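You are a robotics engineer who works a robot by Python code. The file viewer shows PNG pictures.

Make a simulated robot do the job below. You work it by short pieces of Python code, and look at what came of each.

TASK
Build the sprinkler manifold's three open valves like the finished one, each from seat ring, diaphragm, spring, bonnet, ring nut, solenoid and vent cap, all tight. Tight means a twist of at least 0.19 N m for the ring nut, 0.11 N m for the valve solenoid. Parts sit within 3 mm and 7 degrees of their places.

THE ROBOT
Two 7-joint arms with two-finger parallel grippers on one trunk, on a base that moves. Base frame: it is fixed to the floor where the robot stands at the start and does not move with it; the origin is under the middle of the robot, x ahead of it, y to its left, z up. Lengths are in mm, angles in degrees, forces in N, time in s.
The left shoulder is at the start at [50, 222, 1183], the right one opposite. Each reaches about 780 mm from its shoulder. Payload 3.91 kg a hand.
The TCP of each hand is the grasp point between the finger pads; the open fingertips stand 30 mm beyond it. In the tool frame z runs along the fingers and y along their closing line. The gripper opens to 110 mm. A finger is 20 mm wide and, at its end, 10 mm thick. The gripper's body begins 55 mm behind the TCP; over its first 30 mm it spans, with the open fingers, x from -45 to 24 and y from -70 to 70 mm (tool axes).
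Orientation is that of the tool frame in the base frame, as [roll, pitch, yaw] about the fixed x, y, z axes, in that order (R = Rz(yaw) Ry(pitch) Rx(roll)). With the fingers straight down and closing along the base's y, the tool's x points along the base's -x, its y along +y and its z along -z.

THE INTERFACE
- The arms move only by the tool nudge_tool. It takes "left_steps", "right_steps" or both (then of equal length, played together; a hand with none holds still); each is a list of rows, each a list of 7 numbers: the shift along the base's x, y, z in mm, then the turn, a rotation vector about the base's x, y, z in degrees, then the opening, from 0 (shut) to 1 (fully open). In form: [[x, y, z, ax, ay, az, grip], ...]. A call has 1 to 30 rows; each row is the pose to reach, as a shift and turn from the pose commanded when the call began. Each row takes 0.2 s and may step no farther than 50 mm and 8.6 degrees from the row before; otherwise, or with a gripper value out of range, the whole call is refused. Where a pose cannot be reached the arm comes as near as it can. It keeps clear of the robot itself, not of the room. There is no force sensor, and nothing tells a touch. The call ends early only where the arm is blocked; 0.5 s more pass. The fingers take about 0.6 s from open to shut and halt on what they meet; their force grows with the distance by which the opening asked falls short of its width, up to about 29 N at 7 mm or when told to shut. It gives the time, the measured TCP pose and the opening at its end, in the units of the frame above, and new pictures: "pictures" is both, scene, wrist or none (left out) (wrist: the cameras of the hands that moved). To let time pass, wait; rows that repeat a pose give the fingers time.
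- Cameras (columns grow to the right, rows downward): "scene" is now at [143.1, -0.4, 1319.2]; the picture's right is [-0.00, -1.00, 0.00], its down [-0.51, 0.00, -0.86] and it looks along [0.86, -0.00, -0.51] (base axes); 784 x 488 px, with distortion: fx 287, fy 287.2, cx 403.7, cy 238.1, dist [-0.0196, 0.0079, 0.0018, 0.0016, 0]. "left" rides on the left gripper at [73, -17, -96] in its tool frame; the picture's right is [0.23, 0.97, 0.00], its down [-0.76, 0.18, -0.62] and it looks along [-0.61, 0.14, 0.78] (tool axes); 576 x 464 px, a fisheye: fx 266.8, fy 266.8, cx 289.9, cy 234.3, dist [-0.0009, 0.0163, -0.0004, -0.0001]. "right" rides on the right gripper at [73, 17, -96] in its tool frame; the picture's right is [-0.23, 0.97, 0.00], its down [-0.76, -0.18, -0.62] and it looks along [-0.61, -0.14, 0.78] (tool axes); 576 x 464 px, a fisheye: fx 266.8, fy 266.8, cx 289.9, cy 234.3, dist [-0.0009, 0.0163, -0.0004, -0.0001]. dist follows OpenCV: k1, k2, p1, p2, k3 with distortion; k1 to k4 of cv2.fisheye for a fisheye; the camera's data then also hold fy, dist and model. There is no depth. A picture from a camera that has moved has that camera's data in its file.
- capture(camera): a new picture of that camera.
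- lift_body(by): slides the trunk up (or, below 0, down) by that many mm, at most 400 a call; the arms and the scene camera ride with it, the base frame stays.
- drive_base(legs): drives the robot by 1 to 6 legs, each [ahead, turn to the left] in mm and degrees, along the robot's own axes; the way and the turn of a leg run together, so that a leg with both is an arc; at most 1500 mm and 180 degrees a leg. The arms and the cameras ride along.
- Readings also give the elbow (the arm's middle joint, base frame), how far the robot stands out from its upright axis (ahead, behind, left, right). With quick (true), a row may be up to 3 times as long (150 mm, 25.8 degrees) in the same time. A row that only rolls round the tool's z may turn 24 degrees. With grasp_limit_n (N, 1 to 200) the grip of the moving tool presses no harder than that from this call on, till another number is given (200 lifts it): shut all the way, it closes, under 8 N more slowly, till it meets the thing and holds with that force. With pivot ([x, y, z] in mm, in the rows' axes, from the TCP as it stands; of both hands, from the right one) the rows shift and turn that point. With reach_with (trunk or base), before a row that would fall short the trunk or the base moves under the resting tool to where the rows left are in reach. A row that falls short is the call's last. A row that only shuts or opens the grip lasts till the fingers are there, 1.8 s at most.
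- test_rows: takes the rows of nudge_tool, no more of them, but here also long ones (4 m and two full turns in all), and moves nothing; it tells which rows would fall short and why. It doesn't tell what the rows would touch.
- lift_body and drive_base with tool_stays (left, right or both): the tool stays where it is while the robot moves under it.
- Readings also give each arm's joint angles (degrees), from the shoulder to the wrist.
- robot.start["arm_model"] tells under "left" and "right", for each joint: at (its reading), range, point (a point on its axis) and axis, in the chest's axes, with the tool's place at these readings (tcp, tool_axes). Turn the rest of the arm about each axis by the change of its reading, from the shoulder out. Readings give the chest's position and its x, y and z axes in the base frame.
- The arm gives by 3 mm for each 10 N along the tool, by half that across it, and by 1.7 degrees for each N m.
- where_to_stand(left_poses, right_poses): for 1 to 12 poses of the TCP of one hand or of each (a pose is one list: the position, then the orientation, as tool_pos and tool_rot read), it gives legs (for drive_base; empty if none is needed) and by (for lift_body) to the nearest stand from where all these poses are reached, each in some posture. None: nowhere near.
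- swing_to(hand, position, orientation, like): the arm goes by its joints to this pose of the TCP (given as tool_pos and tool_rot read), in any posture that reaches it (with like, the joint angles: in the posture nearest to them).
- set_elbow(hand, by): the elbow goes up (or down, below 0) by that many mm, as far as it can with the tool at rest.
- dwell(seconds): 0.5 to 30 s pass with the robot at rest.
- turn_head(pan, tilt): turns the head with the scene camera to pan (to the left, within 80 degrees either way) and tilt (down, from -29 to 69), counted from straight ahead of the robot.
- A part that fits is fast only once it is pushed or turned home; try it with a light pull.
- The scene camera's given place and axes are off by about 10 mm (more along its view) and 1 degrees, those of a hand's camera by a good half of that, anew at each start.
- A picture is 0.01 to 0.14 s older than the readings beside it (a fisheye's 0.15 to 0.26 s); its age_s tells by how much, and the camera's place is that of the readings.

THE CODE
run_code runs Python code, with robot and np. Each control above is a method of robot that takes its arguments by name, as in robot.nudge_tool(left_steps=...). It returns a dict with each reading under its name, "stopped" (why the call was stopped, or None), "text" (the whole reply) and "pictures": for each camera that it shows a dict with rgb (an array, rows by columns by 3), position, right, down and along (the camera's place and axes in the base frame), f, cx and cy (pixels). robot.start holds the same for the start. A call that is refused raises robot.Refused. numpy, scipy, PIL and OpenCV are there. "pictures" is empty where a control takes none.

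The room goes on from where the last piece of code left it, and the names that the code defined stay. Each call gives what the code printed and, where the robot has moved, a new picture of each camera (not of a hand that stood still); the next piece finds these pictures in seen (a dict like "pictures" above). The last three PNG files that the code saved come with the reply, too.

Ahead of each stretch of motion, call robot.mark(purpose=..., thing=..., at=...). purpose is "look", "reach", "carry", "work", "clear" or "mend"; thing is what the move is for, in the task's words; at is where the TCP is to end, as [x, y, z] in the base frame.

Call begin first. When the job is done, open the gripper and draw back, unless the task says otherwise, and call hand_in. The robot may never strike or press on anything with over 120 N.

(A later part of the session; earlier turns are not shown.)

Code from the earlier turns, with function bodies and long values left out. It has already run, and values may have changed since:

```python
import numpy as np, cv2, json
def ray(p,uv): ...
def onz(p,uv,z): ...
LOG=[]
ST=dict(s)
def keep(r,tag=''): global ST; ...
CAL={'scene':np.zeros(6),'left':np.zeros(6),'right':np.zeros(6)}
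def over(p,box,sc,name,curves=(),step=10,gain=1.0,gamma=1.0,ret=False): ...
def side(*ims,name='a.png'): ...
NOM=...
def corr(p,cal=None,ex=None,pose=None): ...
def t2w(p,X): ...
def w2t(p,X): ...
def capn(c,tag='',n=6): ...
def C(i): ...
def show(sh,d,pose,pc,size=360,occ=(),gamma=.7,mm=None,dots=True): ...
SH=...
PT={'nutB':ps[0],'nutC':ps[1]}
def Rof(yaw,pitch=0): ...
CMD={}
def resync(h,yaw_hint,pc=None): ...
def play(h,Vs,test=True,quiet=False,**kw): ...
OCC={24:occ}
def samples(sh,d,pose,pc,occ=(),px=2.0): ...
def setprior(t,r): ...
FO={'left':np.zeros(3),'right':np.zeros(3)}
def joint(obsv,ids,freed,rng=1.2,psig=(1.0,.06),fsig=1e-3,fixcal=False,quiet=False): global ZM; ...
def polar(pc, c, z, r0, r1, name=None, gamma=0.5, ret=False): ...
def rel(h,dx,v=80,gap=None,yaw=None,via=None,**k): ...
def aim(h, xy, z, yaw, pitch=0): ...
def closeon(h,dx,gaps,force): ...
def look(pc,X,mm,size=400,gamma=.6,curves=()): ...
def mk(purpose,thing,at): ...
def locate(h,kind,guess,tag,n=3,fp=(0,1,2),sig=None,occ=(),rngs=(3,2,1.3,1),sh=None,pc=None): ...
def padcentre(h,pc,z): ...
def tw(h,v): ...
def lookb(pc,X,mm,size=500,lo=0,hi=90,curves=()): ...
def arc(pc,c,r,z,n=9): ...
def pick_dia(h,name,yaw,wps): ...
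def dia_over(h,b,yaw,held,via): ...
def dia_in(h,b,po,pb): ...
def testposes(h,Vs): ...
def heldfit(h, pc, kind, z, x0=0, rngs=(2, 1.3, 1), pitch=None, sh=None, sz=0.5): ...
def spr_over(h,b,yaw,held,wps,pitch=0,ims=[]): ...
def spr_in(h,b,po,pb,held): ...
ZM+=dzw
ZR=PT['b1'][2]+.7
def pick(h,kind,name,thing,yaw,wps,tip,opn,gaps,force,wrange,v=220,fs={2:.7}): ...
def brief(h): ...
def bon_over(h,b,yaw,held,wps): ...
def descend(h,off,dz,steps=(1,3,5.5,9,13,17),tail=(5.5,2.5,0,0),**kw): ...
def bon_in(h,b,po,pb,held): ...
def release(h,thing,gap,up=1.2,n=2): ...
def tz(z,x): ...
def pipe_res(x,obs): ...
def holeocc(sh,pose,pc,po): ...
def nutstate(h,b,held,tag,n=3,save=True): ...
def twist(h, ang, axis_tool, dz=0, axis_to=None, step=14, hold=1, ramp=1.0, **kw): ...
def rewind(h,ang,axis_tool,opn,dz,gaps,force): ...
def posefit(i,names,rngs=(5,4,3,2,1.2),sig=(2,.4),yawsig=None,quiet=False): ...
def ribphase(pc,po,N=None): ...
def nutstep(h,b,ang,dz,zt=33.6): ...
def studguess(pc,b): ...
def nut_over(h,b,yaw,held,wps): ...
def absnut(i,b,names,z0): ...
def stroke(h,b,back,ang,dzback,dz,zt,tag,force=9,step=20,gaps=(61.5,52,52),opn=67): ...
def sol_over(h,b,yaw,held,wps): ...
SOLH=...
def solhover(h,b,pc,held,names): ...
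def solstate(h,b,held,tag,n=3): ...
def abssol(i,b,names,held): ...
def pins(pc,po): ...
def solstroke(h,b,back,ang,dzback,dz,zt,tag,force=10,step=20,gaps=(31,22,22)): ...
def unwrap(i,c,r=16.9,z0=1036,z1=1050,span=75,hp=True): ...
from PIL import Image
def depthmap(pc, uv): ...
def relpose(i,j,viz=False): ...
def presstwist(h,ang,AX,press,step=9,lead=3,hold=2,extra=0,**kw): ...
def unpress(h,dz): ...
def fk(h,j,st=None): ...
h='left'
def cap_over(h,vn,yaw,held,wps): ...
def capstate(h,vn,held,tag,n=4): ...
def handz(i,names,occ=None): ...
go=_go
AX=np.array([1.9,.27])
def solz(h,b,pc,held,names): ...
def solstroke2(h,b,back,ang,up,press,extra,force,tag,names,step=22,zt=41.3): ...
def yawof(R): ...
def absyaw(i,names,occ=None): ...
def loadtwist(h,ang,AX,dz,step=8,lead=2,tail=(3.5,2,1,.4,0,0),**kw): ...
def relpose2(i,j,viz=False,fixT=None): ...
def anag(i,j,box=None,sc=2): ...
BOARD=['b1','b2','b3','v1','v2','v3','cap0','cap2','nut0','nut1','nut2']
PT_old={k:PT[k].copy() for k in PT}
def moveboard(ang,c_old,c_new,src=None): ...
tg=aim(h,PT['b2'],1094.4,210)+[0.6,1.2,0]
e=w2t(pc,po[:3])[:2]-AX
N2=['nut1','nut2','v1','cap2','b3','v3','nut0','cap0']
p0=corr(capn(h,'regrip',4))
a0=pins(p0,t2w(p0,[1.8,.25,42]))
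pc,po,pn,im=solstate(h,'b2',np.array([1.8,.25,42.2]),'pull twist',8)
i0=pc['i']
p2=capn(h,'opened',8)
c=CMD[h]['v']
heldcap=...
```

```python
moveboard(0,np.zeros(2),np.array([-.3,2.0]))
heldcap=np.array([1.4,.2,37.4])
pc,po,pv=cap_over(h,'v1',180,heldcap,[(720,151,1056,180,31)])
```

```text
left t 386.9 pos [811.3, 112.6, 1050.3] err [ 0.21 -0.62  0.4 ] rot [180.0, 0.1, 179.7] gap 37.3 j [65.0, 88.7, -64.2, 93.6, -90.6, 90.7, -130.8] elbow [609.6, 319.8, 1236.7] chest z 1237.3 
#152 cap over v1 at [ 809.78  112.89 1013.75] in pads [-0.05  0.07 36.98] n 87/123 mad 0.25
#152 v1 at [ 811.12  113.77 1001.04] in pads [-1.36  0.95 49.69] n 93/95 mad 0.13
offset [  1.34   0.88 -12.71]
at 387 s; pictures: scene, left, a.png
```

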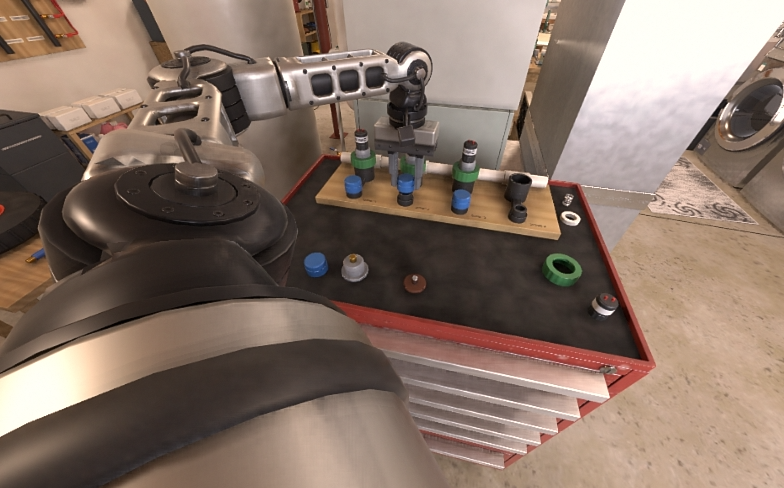

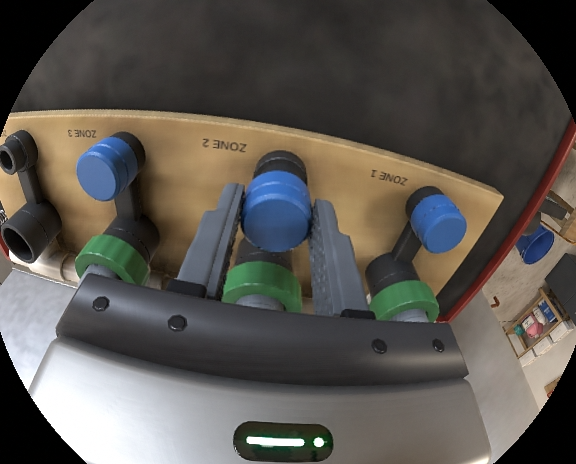

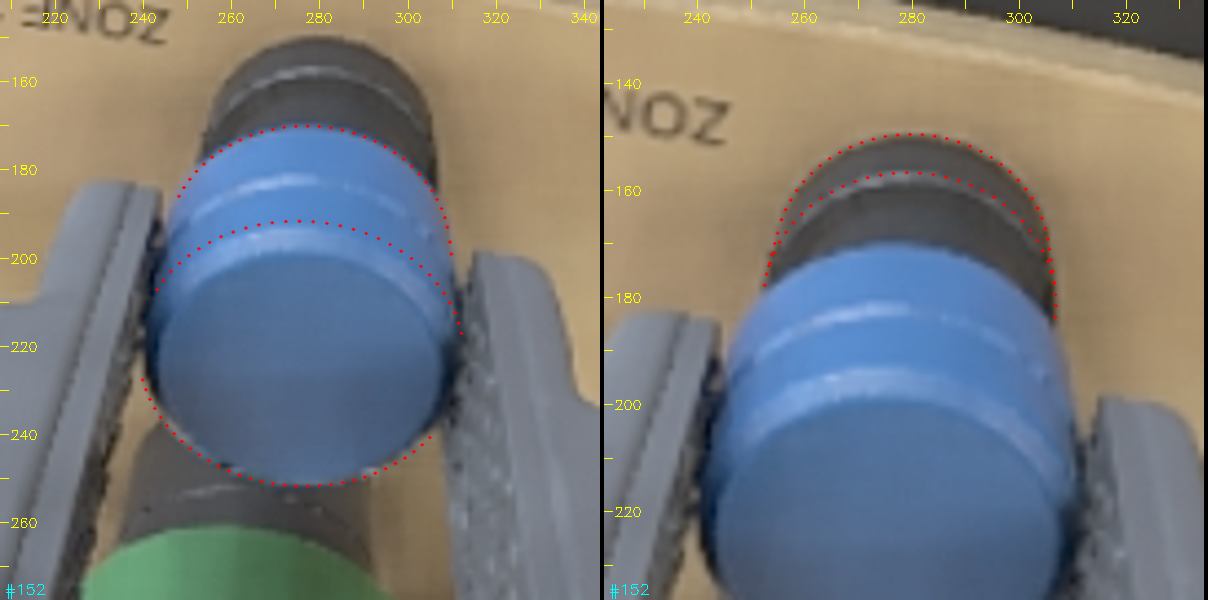

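```python
def cap_press(h,vn,off,held,names):
    c=CMD[h]['v'].copy();c[4]=29;zs=(1,3.5,7,11,15,19,23,27,30,30.5,30.5);aa=[.5,.9]+[1]*20
    play(h,[c+np.r_[np.array(off)*a,-z,0,0,0] for a,z in zip(aa,zs)],grasp_limit_n=29)
    pc,po,pv=capstate(h,vn,held,'cap press');T=handz(pc['i'],names,[(PT[k],17.5,1030,1092) for k in('b1','b2','b3','nut0')]);print('cap bottom',T[2]-w2t(pc,po[:3])[2]);return pc,po,pv
def cap_pull(h,vn,held,names):
    c=CMD[h]['v'].copy();mk('work','vent cap',c[:3]+[0,0,10])
    play(h,[c+[0,0,z,0,0,0] for z in (4,8.5,10.6,10.6)])
    pc,po,pv=capstate(h,vn,held,'cap pull');T=handz(pc['i'],names,[(PT[k],17.5,1030,1092) for k in('b1','b2','b3','nut0')]);print('cap bottom',T[2]-w2t(pc,po[:3])[2],CMD[h]['v']);return pc,po,pv
NV=['b3','v3','cap2','cap0','nut2','nut0']
handz(152,NV)
pc,po,pv=cap_press(h,'v1',(1.1,.9),heldcap,NV)
```

```text
#152 hand by picture [ 809.78  112.56 1049.98]
left t 389.2 pos [812.4, 114.2, 1027.6] err [0.21 0.08 8.2 ] rot [-179.8, 0.4, 179.9] gap 36.7 j [62.3, 88.5, -65.8, 93.0, -91.1, 86.3, -131.2] elbow [607.2, 321.4, 1233.2] chest z 1238.8 
#153 cap press at [811.64 114.   989.64] in pads [-0.57  0.08 38.23] n 88/116 mad 0.25
#153 v1 at [ 811.51  114.15 1000.89] in pads [-0.52  0.2  26.98] n 46/47 mad 0.12
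vent-cap [-0.13  0.14 11.25]
#153 hand by picture [ 810.46  113.35 1027.01]
cap bottom 988.7803610062753
at 389 s; pictures: scene, left, a.png
```

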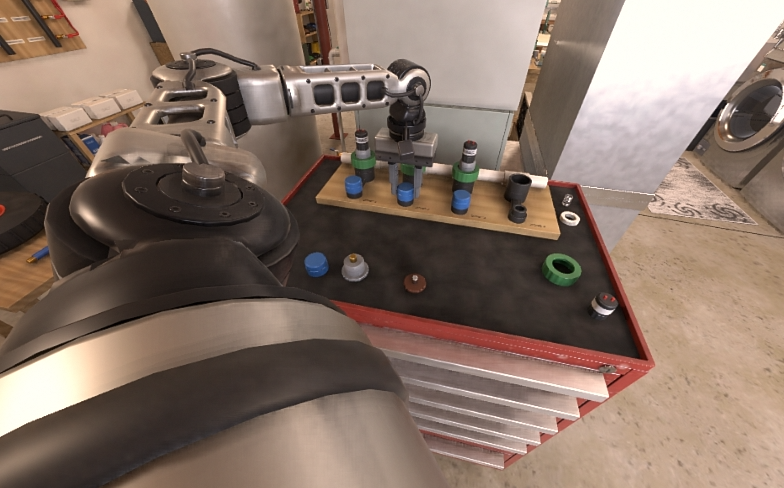

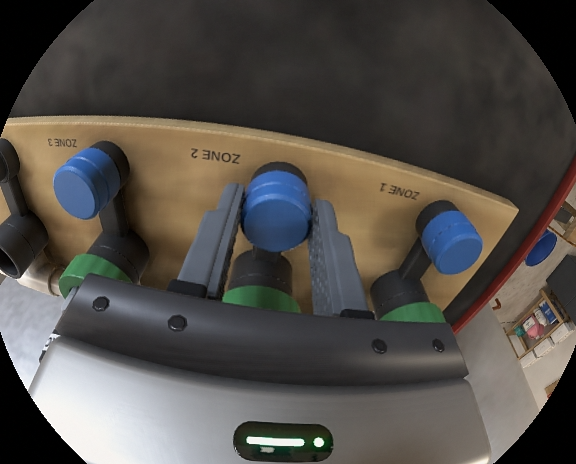

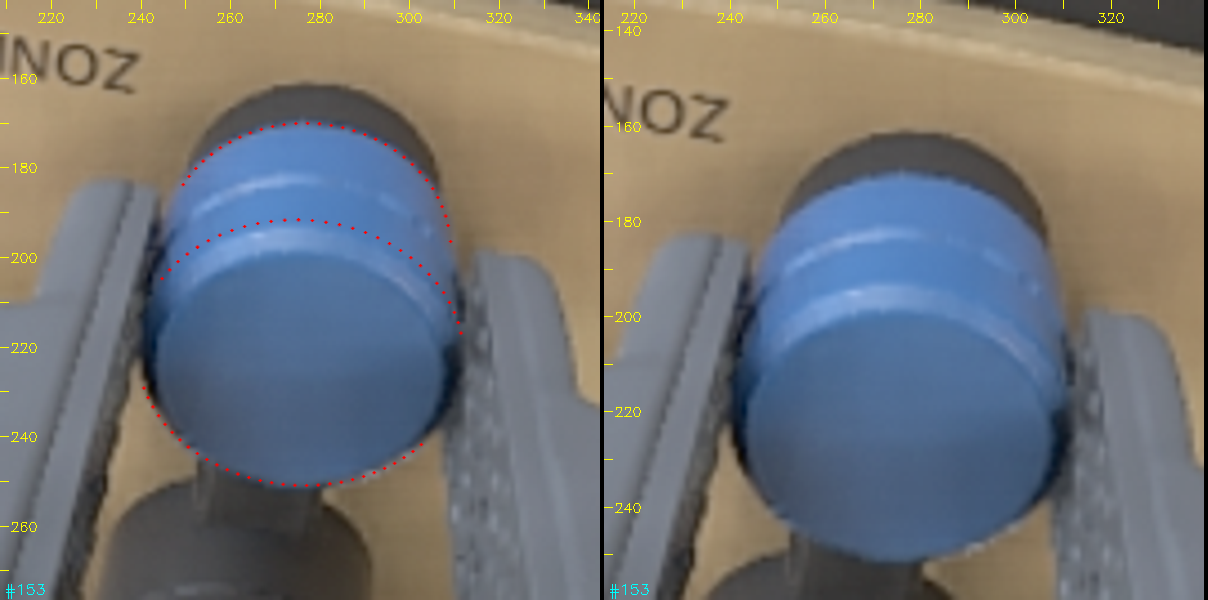

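```python
pc,po,pv=cap_pull(h,'v1',heldcap,NV)
print(CAL,NOM.keys())
print([ (p['i'],p['tag']) for p in LOG if p['cam']=='right'])
```

```text
left t 390.1 pos [812.1, 114.3, 1028.0] err [-0.09  0.18 -2.  ] rot [-180.0, 0.1, 179.9] gap 36.7 j [62.5, 88.6, -65.5, 93.4, -90.9, 86.9, -130.9] elbow [606.7, 317.3, 1235.2] chest z 1238.3 
#154 cap pull at [811.04 114.65 990.21] in pads [-0.52  0.11 38.05] n 90/116 mad 0.25
#154 v1 at [ 811.5   114.63 1000.77] in pads [-1.    0.1  27.49] n 45/46 mad 0.12
vent-cap [ 0.46 -0.02 10.57]
#154 hand by picture [ 810.15  113.43 1027.41]
cap bottom 989.3537922327425 [ 812.19  114.12 1030.    180.     29.      0.  ]
{'scene': array([ 1.93, -4.58,  4.42,  0.21, -0.17, -0.86]), 'left': array([ 7.68, -4.14, -0.87,  0.46,  0.01,  0.56]), 'right': array([-11.23,  -1.93,   0.5 ,   0.04,   0.36,   0.21])} dict_keys(['left', 'right'])
[(1, 'start'), (4, 'up'), (9, 'in'), (15, 't45')]
at 390 s; pictures: scene, a.png
```

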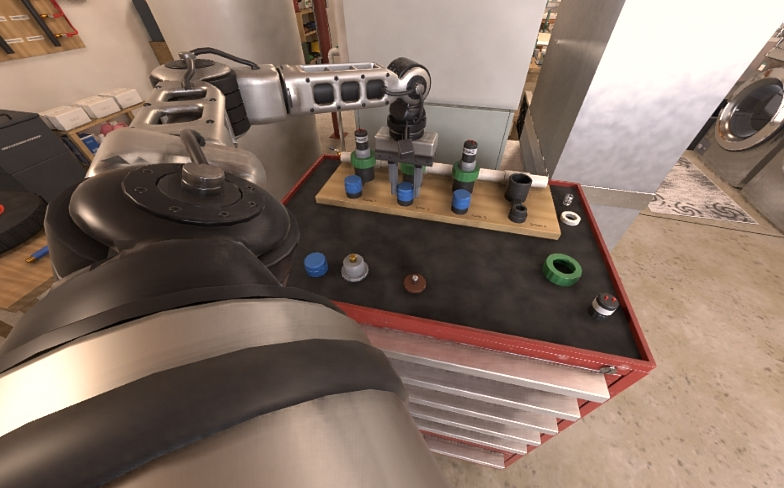

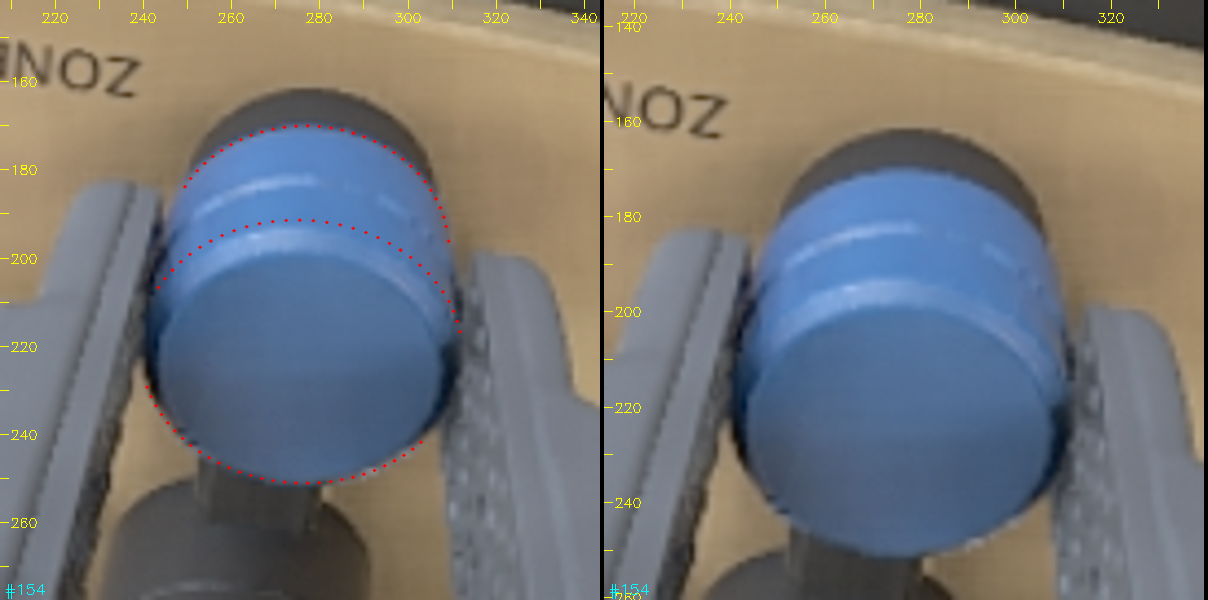

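```python
PT['cap1']=np.r_[PT['v1'][:2],989.5,0,0];BOARD.append('cap1')
release(h,'vent cap',52,up=0,n=2)
c=CMD[h]['v'];mk('clear','vent cap',[585,-69,1215])
go(h,[(c[0]-3,c[1],1085,180,54,0,150),(585,-69,1215,140,60)],v=260,ramp=2.5)
p=capn('left','parked',3)
print(ST['stands out'],ST['robot x, y, heading'])
```

```text
left t 393.6 pos [583.6, -68.4, 1214.8] err [-1.4  0.6 -0.2] rot [-179.9, -0.2, 139.8] gap 59.9 j [102.6, 57.8, -69.0, 120.3, -66.5, 113.0, -106.9] elbow [670.4, 182.0, 1286.0] chest z 1239.4 
[377.0, 293.0, 531.0, 461.0] [189.5, 1.5, -44.9]
at 394 s; pictures: scene, left
```

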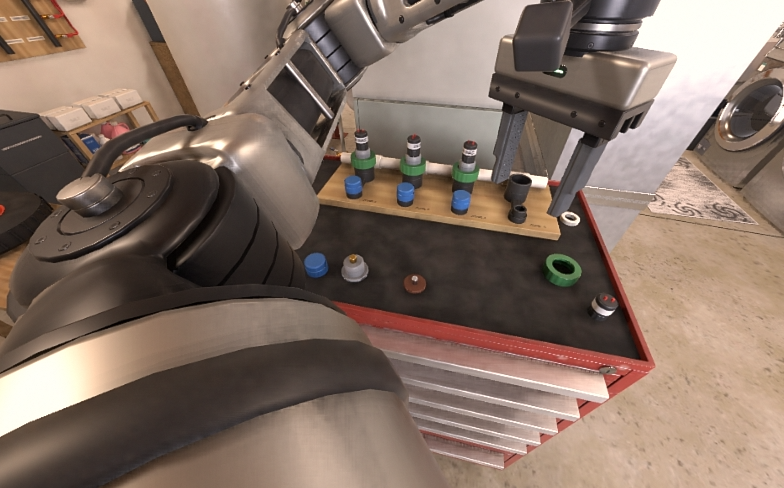

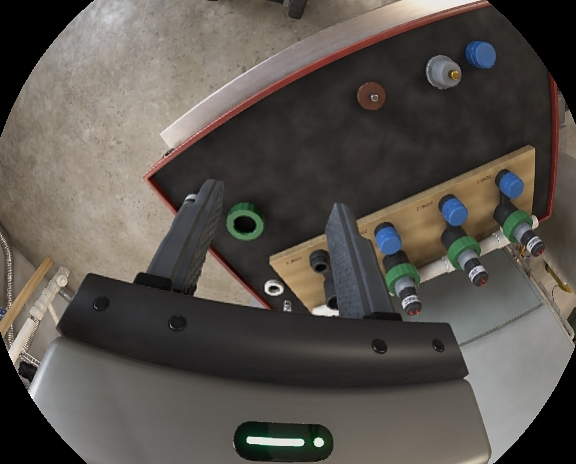

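```python
ids=[p['i'] for p in LOG[:22] if p['cam']=='scene'];print([(i,LOG[i]['tag'],np.round(LOG[i]['position']),np.round(LOG[i]['along'],2)) for i in ids])
arc=lambda r,z:np.array([(189.5+r*np.cos(a),1.5+r*np.sin(a),z) for a in np.radians(np.arange(-50,130,2))])
ims=[]
for i in (0,ids[-1]):
    pc=C(i);cv=[a[(a-pc['position'])@pc['along']>60] for a in(arc(600,0),arc(600,1300))]
    ims.append(over(pc,(0,0,784,488),1,None,[a for a in cv if len(a)>3],step=100,ret=True))
side(*ims)
ims=[]
for i in (150,155,127):
    pc=C(i);a=arc(600,0);a=a[(a-pc['position'])@pc['along']>60];ims.append(over(pc,(0,0,576,464),1,None,[a] if len(a)>3 else [],step=100,ret=True))
side(*ims,name='b.png')
```

```text
[(0, 'start', array([ 143.,   -0., 1319.]), array([ 0.86, -0.  , -0.51])), (5, 'up', array([ 143.,   -0., 1359.]), array([ 0.86, -0.  , -0.51])), (6, 'drive', array([ 337.,   -0., 1359.]), array([ 0.86, -0.  , -0.51])), (7, 'head', array([ 321.,   -0., 1327.]), array([ 0.64, -0.  , -0.77])), (10, 'in', array([ 321.,   -0., 1327.]), array([ 0.64, -0.  , -0.77])), (11, 'in_avg', array([ 321.,   -0., 1327.]), array([ 0.64, -0.  , -0.77])), (12, 'turn', array([ 279.,  -87., 1327.]), array([ 0.46, -0.45, -0.77])), (13, 'head2', array([ 308.,   -4., 1336.]), array([ 0.7 ,  0.17, -0.69])), (16, 't45', array([ 308.,   -4., 1336.]), array([ 0.7 ,  0.17, -0.69])), (18, 'seatB', array([ 308.,   -5., 1336.]), array([ 0.7 ,  0.17, -0.69])), (20, 'slip', array([ 308.,   -4., 1336.]), array([ 0.7 ,  0.17, -0.69]))]
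at 394 s; pictures: a.png, b.png
```

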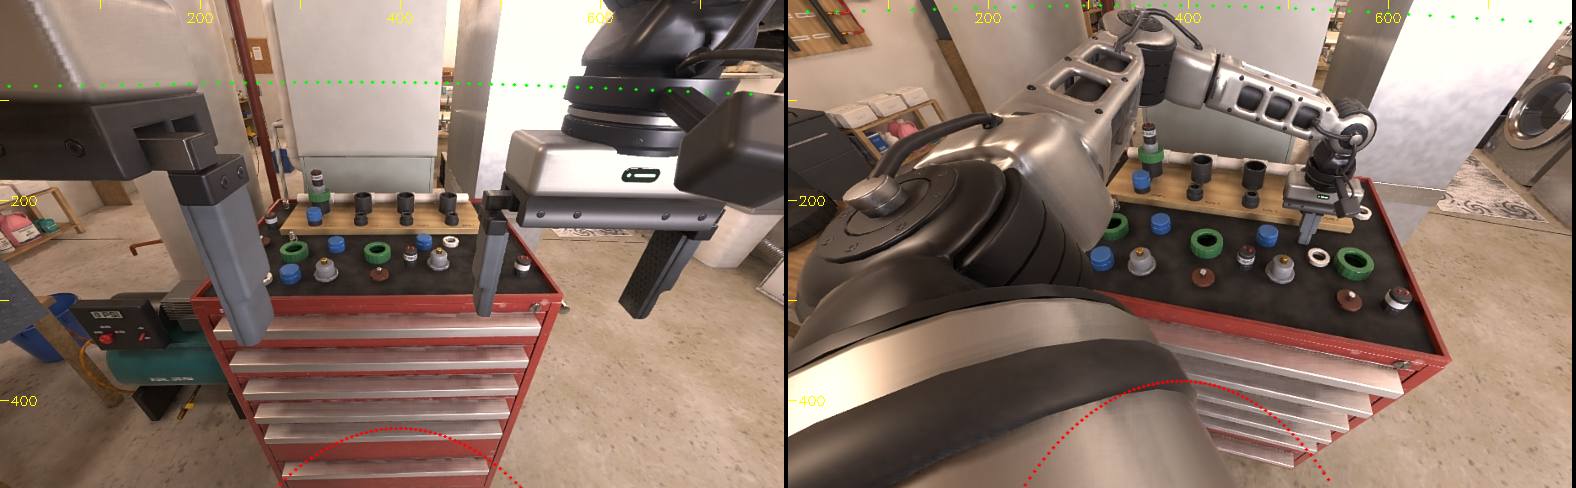

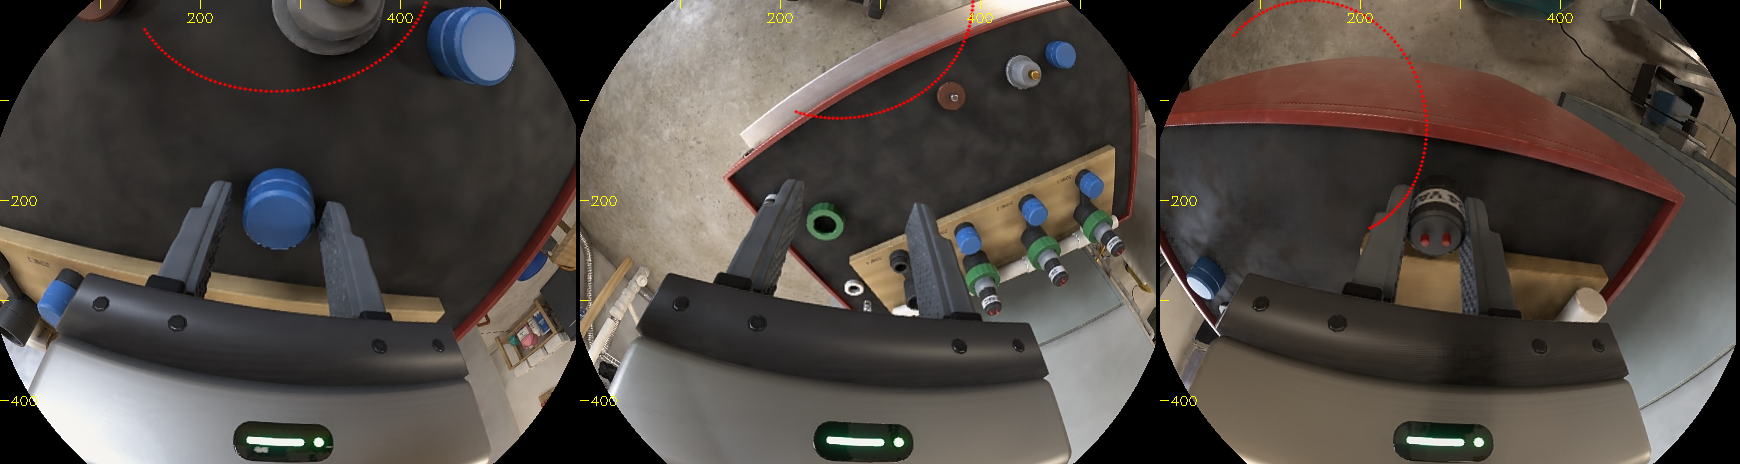

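```python
mk('reach','seat ring',[862,-238,990])
r=keep(robot.drive_base(legs=[[0,90]]),'t+45');print(r['stopped'],r['robot x, y, heading'],r['clock'])
r=keep(robot.turn_head(pan=-58,tilt=44),'head3')
print(r['text'])
s=capn('scene','r45',6);pr=capn('right','r45',6)
```

```text
None [188.5, 1.0, 45.2] 397.8
clock: 400.2
left_tool_pos: [260.3, 396.4, 1213.3]
left_tool_rot: [-179.7, -0.2, -130.4]
left_finger_gap: 59.9
left_joint angles: [102.3, 57.9, -68.8, 120.3, -66.6, 113.0, -107.0]
left_elbow: [12.2, 484.0, 1279.0]
right_tool_pos: [500.1, 140.6, 1229.4]
right_tool_rot: [180.0, -0.1, -134.7]
right_finger_gap: 110.0
right_joint angles: [111.1, 39.4, -75.6, 117.6, -61.6, 105.8, -95.5]
right_elbow: [663.2, -80.7, 1334.7]
trunk travel left (down, up): [-482.0, 1.0]
robot x, y, heading: [188.5, 1.1, 45.2]
stands out: [378.0, 293.0, 531.0, 461.0]
chest position: [188.0, 2.0, 1239.4]
chest axes: [[0.7033, 0.7109, 0.0], [-0.7109, 0.7033, 0.0], [0.0, 0.0, 1.0]]
head pan, tilt: [-58.0, 44.0]
at 400 s; pictures: scene, right, left
```

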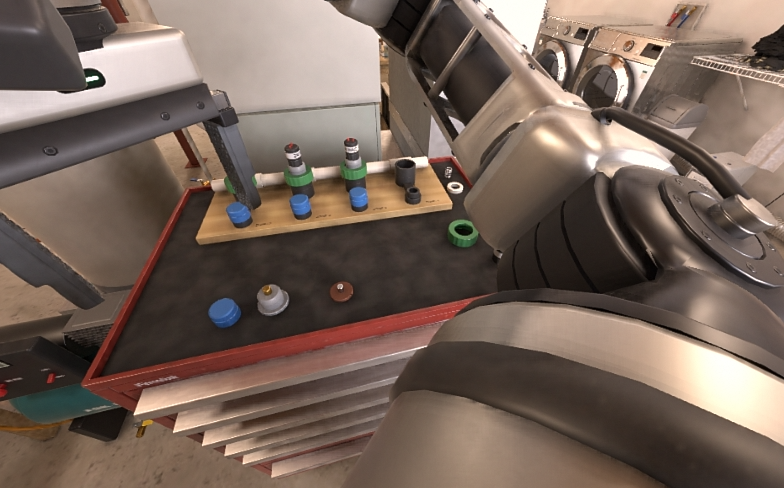

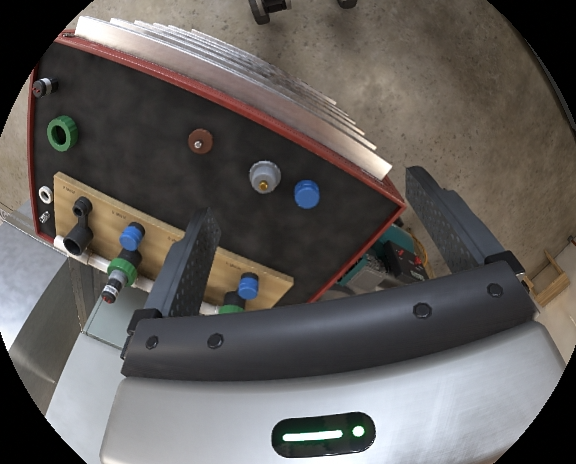

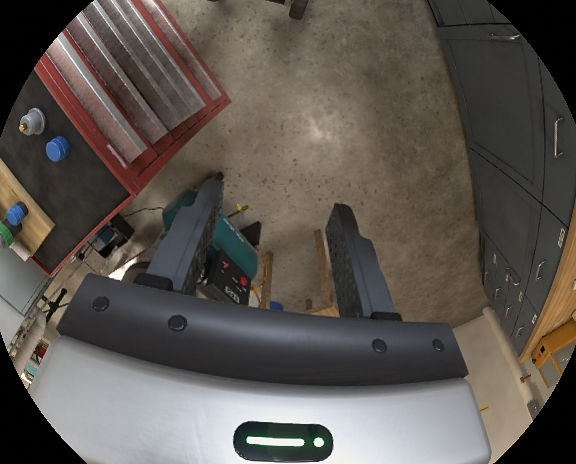

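```python
h='right'
print(pr['i'],s['i'])
e=posefit(pr['i'],['diaB','bonA','capA','nutC','solC','seatC','v3','b3','cap2','nut2','cap0'],rngs=(5,4,3,2,1.2),sig=(4,.5))
pc=corr(pr);resync('right',225,pc);print(CMD['right']['v'])
```

```text
159 158
159 [ 1.52  0.88 -0.26 -0.1   0.18 -0.14] {'diaB': 0.27, 'bonA': 0.35, 'capA': 0.29, 'nutC': 0.11, 'solC': 0.14, 'seatC': 0.18, 'v3': 0.28, 'b3': 0.17, 'cap2': 0.16, 'nut2': 0.16, 'cap0': 0.27}
[ 500.19  140.96 1229.51  225.27  110.     -0.  ]
at 400 s; pictures: none, as the robot has not moved
```

```python
p1=C(114);p2=C(158)
print('duct right-bottom on floor',onz(p1,[1215/2,505/2],0))
for uv in ([1245/2,2],[1110/2,360/2],[1128/2,2],[1062/2,300/2],[1567/2,50/2],[1320/2,385/2]):
    d=ray(p1,uv);print(uv,'azimuth',round(np.degrees(np.arctan2(d[1],d[0])),1))
print(p1['position'])
p0=C(0)
for uv in ([481,150],[484,40],[457,150],[460,40],[545,215]):
    d=ray(p0,uv);print(uv,'azimuth',round(np.degrees(np.arctan2(d[1],d[0])),1))
print(p0['position'])
pc=C(149);print('tray corner',onz(pc,[124,277],965),'tray right edge',onz(pc,[40,160],965),onz(pc,[80,222],965),'board corners',onz(pc,[64,130],975),onz(pc,[128,243],975),'pipe end',onz(pc,[131,253],997))
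Image.fromarray(np.hstack([cv2.resize(LOG[146]['rgb'],None,fx=1.4,fy=1.4),cv2.resize(LOG[109]['rgb'],None,fx=1.4,fy=1.4)])).save('a.png')
over(C(110),(0,0,576,464),1.6,'b.png',step=20)
```

```text
duct right-bottom on floor [ 1898.47 -1002.4      0.  ]
[622.5, 2] azimuth -16.6
[555.0, 180.0] azimuth -17.6
[564.0, 2] azimuth -9.4
[531.0, 150.0] azimuth -11.6
[783.5, 25.0] azimuth -32.8
[660.0, 192.5] azimuth -33.2
[ 314.04   -4.91 1355.43]
[481, 150] azimuth -14.6
[484, 40] azimuth -12.6
[457, 150] azimuth -10.1
[460, 40] azimuth -8.8
[545, 215] azimuth -28.5
[ 149.24   -2.37 1320.83]
tray corner [ 995.43 -271.46  965.  ] tray right edge [ 798.11 -276.27  965.  ] [ 893.16 -274.67  965.  ] board corners [ 788.85 -202.11  975.  ] [ 937.67 -208.42  975.  ] pipe end [ 938.25 -190.39  997.  ]
at 400 s; pictures: a.png, b.png
```

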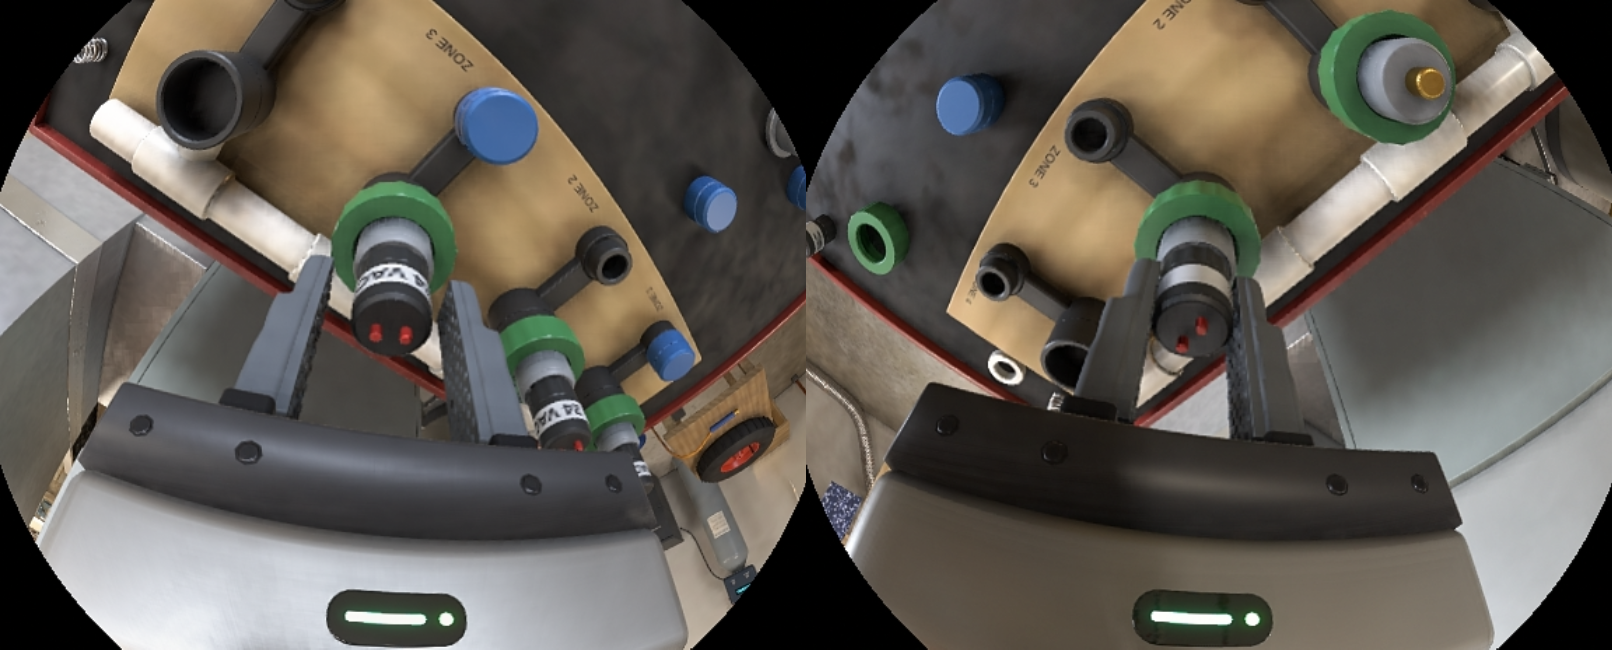

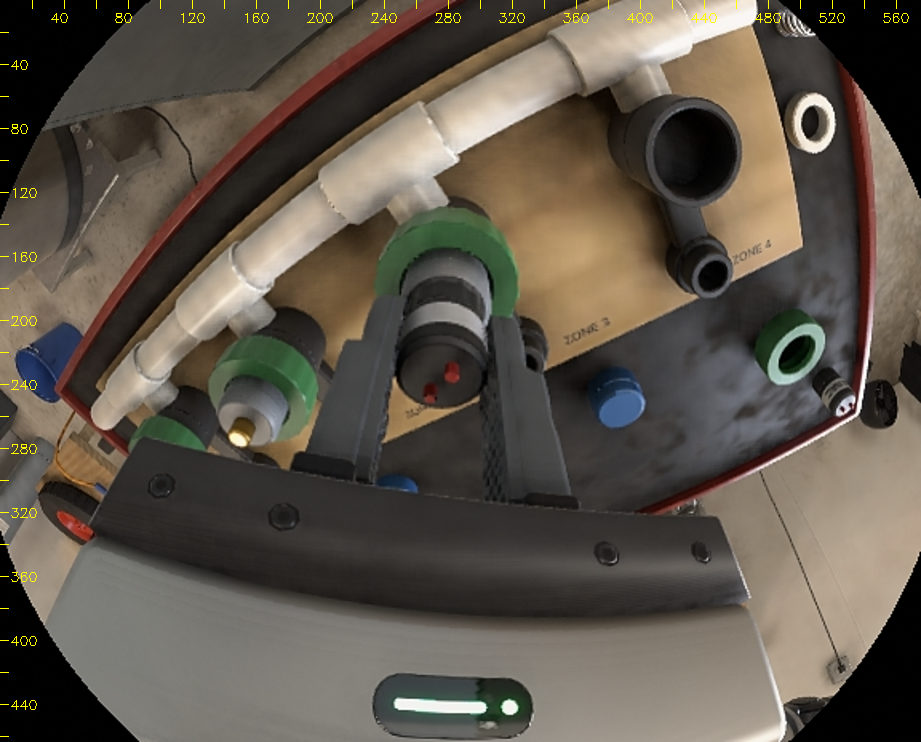

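```python
h='right'
tg=aim(h,PT['seatC'],ZM+31.5,90)-[1.2,.7,0];mk('reach','seat ring',tg)
go(h,[(800,-205,1095,105,52),(tg[0],tg[1],1050,90,48,0,130),(tg[0],tg[1],1006,90,48,0,70)],v=240,ramp=2.5,hold=2)
pc,po=locate(h,'seat',PT['seatC'],'seatC pre',4,sig={2:.7},rngs=(4,3,2,1.3,1));e=w2t(pc,po[:3])-FO[h]*[1,1,0]
side(show(SH['seat'],SH['seat']['d'],po,pc,600,mm=45))
print(posefit(pc['i'],['seatC','sprC','b3','v3','nutC'],rngs=(4,3,2,1.2),sig=(3,.3)))
```

```text
right t 405.3 pos [861.3, -240.4, 1005.8] err [ 1.29  0.09 -0.2 ] rot [-179.8, -0.1, 90.0] gap 49.4 j [86.5, 94.8, -95.0, 72.2, -86.9, 82.2, -67.5] elbow [591.4, -328.9, 1237.2] chest z 1235.5 
#160 seatC pre at [ 861.5  -237.26  957.64] in pads [ 1.74 -0.28 47.73] n 191/206 mad 0.13
160 [-0.75 -1.   -0.21  0.15 -0.02 -0.07] {'seatC': 0.62, 'sprC': 0.33, 'v3': 0.16, 'nutC': 0.41}
[-0.75 -1.   -0.21  0.15 -0.02 -0.07]
at 405 s; pictures: scene, right, a.png
```

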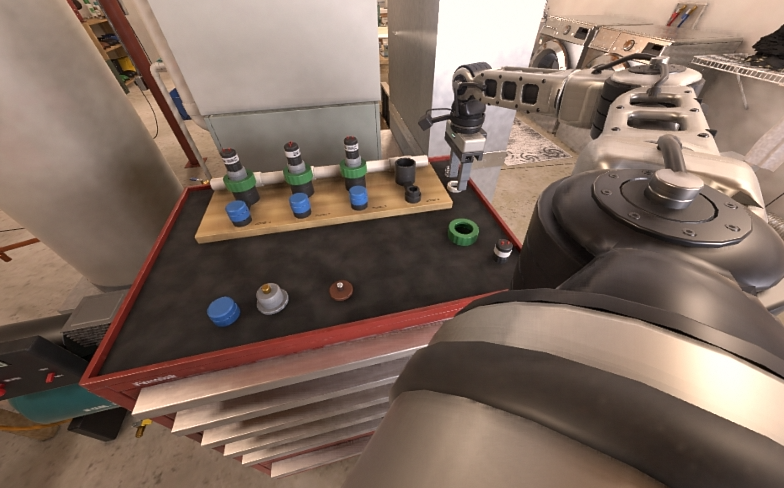

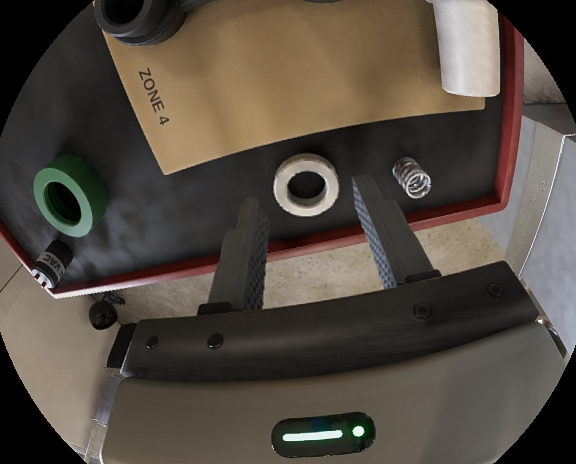

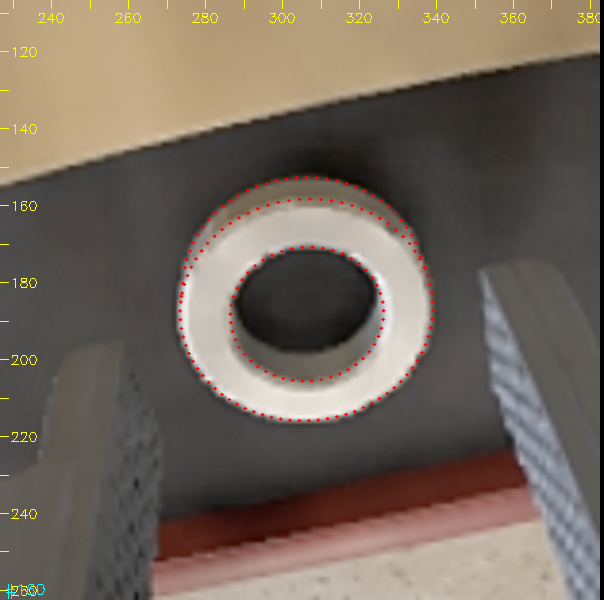

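```python
def fingerov(pc,box,sc=5,name='a.png'):
    g=pc['gap']/2;o=FO[pc['cam']];L=[]
    for s_ in(1,-1):
        for a,b in(([10,g,30],[10,g+10,30]),([10,g,30],[10,g,-20]),([10,g,30],[-10,g,30]),([-10,g,30],[-10,g,-20]),([10,g+10,30],[10,g+10,8])):
            a=np.array(a,float)*[1,s_,1];b=np.array(b,float)*[1,s_,1];L+=[t2w(pc,o+a+(b-a)*t) for t in np.linspace(0,1,9)]
    return over(pc,box,sc,name,[L],gamma=.6,ret=True)
fingerov(pc,(210,140,420,290))
fingerov(C(150),(170,140,380,290),name='b.png');
```

```text
at 405 s; pictures: a.png, b.png
```

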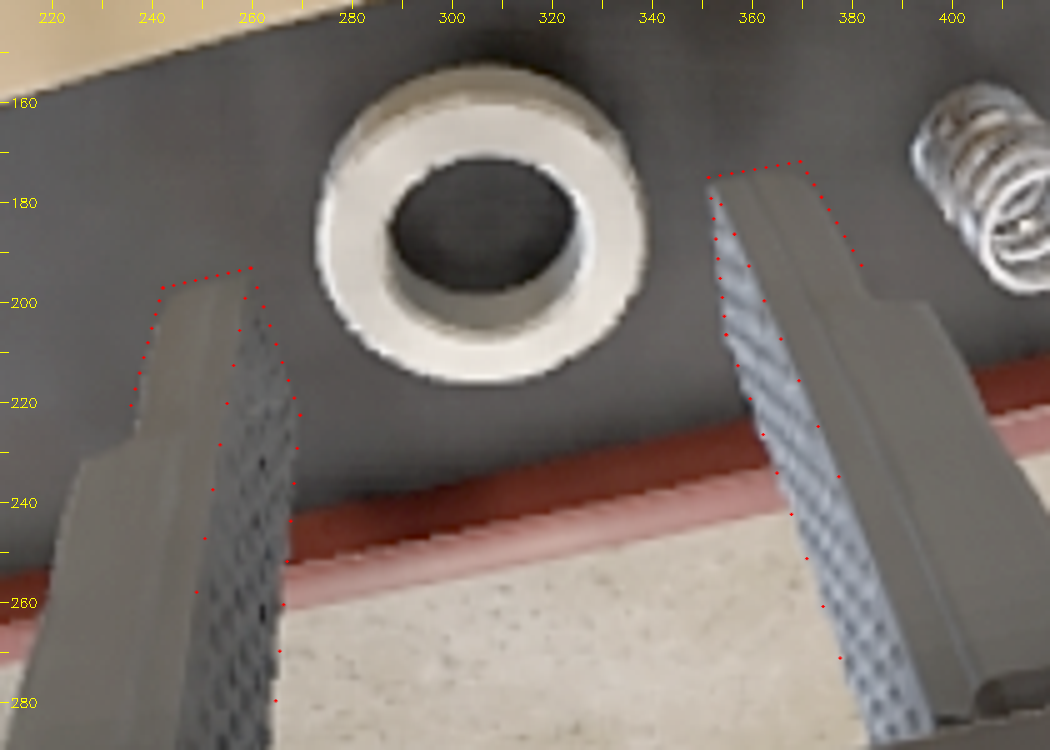

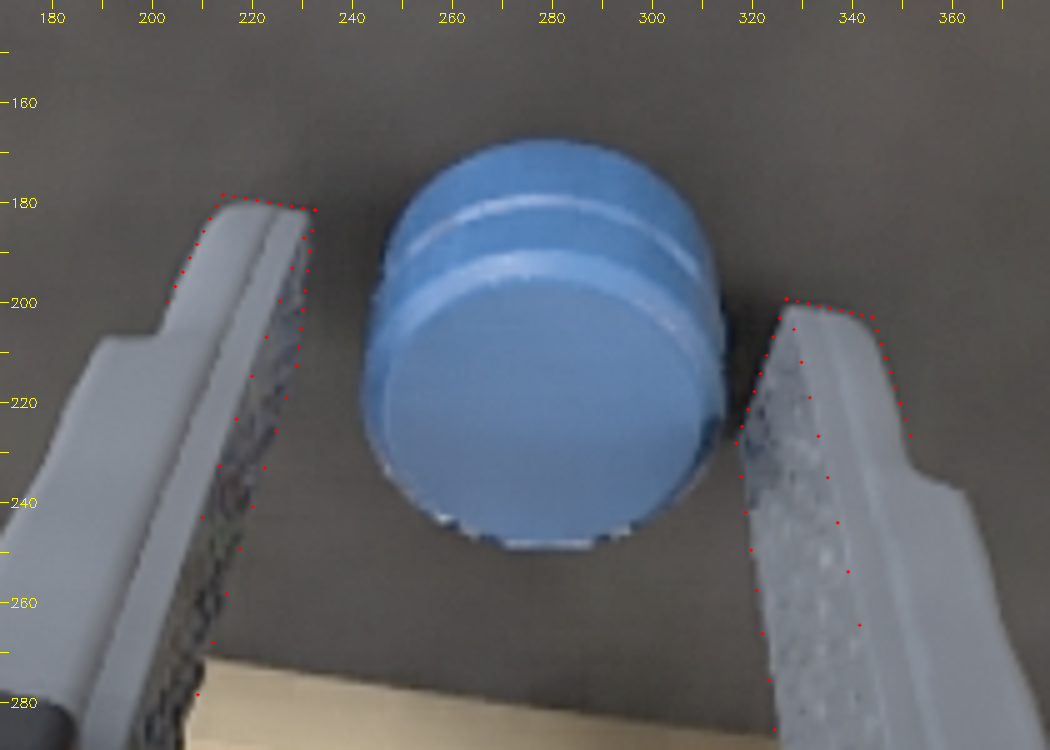

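```python
off=tw(h,[e[0]*.9,e[1],0]);c=CMD[h]['v'].copy();dz=-(e[2]-31.4)
play(h,[c+np.r_[off[:2]*a,z,0,0,0] for a,z in((.4,-2),(.8,-6.5),(1,-11.5),(1,dz+1.5),(1,dz),(1,dz))])
pc,po=locate(h,'seat',po,'seatC down',3,sig={2:.7});e=w2t(pc,po[:3])-FO[h]*[1,1,0];im=show(SH['seat'],SH['seat']['d'],po,pc,500,mm=34)
assert np.abs(e[:2]).max()<2.5 and 30<e[2]<33.5
closeon(h,tw(h,[e[0]*.7,e[1]*.7,np.clip(e[2]-31.5,-1,1.5)*.7]),[44,40.5,35.3,35.3,35.3],5)
pc,po=locate(h,'seat',po,'seatC held',3,sig={2:.7});held=w2t(pc,po[:3]);side(im,show(SH['seat'],SH['seat']['d'],po,pc,500,mm=34))
```

```text
right t 406.5 pos [860.5, -238.1, 990.3] err [0.78 0.82 0.63] rot [-179.9, -0.2, 90.0] gap 49.4 j [84.7, 94.2, -96.6, 71.9, -85.7, 78.9, -67.4] elbow [592.4, -328.8, 1235.0] chest z 1235.6 
#161 seatC down at [ 861.42 -237.46  957.84] in pads [-0.74  0.45 32.23] n 203/222 mad 0.13
right t 408.4 pos [860.1, -239.0, 989.2] err [0.06 0.43 0.04] rot [179.8, 0.0, 90.1] gap 37.2 j [84.6, 94.3, -96.5, 72.1, -85.8, 78.7, -67.4] elbow [591.5, -331.1, 1234.0] chest z 1235.6 
#162 seatC held at [ 860.36 -238.02  957.54] in pads [-0.24 -0.24 31.76] n 174/182 mad 0.13
at 408 s; pictures: scene, right, a.png
```

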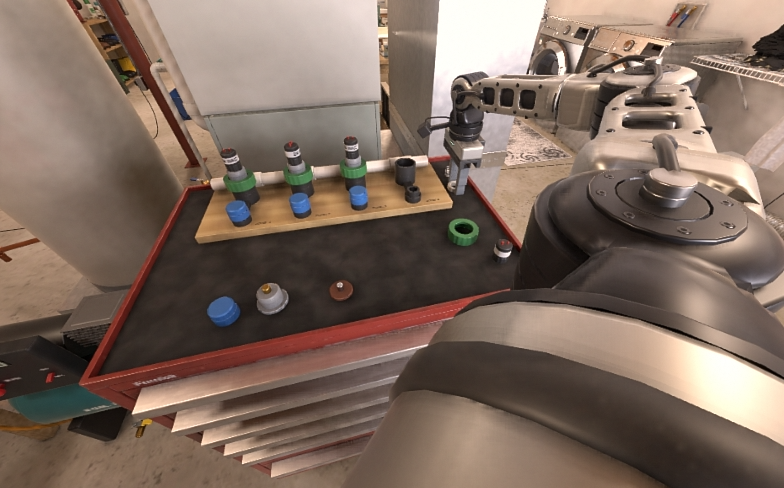

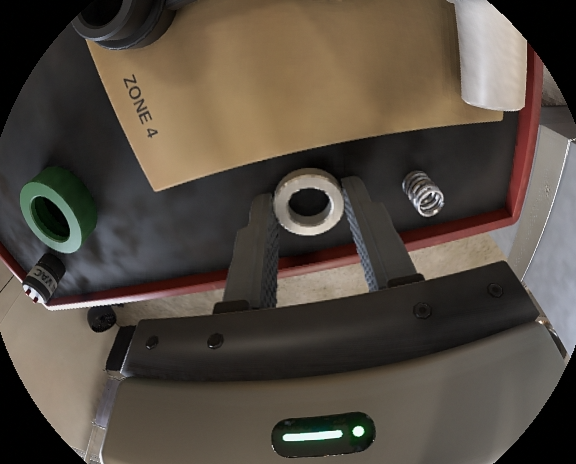

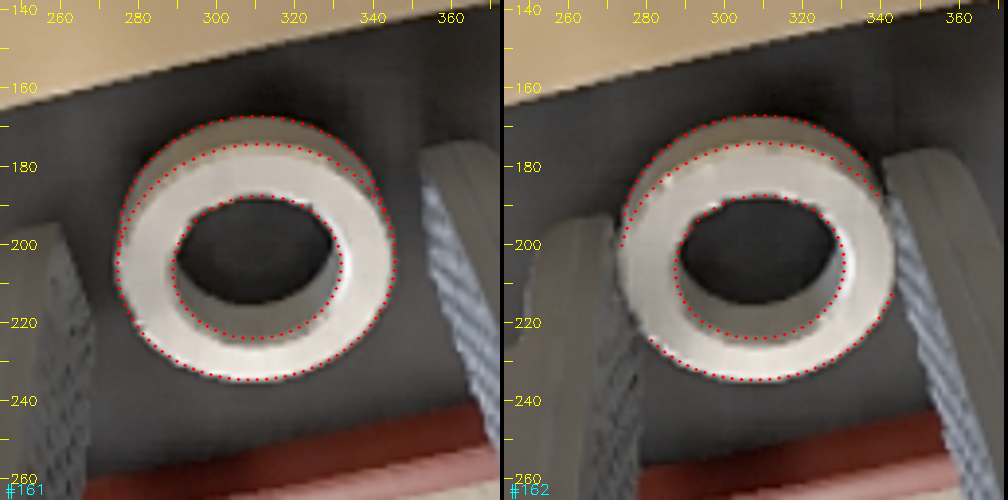

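```python
print([(p['i'],p['tag'],p['tcp'].tolist(),p['gap']) for p in LOG[17:40] if p['cam']=='left'])
c=CMD[h]['v'];tg=PT['b3'][:3]-Rof(90)@held;tg[2]=ZR+42+held[2];mk('carry','seat ring',tg-[0,0,42])
go(h,[(c[0],c[1]+2,1085,90,35.3,0,110),(tg[0]-2,tg[1]-10,1104,90,35.3),(*tg,90,35.3,0,60)],v=180,ramp=2,blend=25,hold=2)
pc=corr(capn(h,'seat over',4))
pc,po=locate(h,'seat',t2w(pc,held),'seat over',pc=pc,rngs=(1.5,1,1),sig={2:.4})
OCC[pc['i']]=[(po,19.3,po[2]-.5,po[2]+9)]
_,pb=locate(h,'body',PT['b3'],'b3',pc=pc,sig={2:.7},rngs=(4,3,2,1.3,1));print('offset',pb[:3]-po[:3])
side(show(SH['body'],SH['body']['d'],pb,pc,600,gamma=.55,mm=45),cv2.resize(polar(pc,pb,pb[2],[19.3,23.5],30),(600,600)))
```

```text
[(17, 'seatB', [744.2, -115.2, 1044.6], 58.1), (19, 'seatB held', [744.2, -116.0, 990.4], 0.1), (21, 'seatB pre', [703.1, -139.6, 990.5], 49.1), (22, 'seatB held', [704.1, -140.2, 988.7], 37.3), (23, 'seatB held', [704.1, -140.2, 988.7], 37.3), (24, 'over b2', [889.0, -7.0, 1101.8], 37.3), (26, 'b2 low', [889.0, -3.8, 1059.8], 37.3), (27, 'b2 in', [887.9, -4.4, 1055.3], 37.3), (28, 'b2 released', [888.8, -5.0, 1055.8], 44.8), (29, 'seatA pre', [592.8, 278.6, 990.6], 48.7), (30, 'seatA held', [591.5, 278.4, 989.7], 37.1), (31, 'over b1', [883.5, 112.8, 1099.5], 37.1), (32, 'b1 low', [884.5, 113.3, 1059.2], 37.1), (33, 'b1 in', [881.6, 114.5, 1057.3], 37.1), (34, 'b1 released', [881.6, 114.0, 1057.2], 44.0), (35, 'diaA pre', [723.7, 334.5, 1002.9], 22.2), (36, 'diaA held', [720.9, 336.0, 1002.5], 8.7), (37, '', [883.2, 113.3, 1064.8], 8.7), (38, 'dia over b1', [883.2, 113.3, 1064.8], 8.7), (39, '', [882.4, 114.1, 1050.5], 8.7)]
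right t 410.9 pos [891.2, -121.2, 1098.3] err [1.61 0.33 1.09] rot [179.8, 0.0, 90.1] gap 37.2 j [90.2, 78.0, -79.5, 66.6, -94.2, 99.6, -56.5] elbow [640.8, -262.9, 1243.0] chest z 1235.5 
#163 seat over at [ 891.38 -120.42 1066.12] in pads [-0.26 -0.21 31.74] n 164/183 mad 0.13
#163 b3 at [ 890.94 -119.8  1023.71] in pads [ 0.34 -0.75 74.15] n 133/154 mad 0.13
offset [ -0.44   0.62 -42.41]
at 411 s; pictures: scene, right, a.png
```

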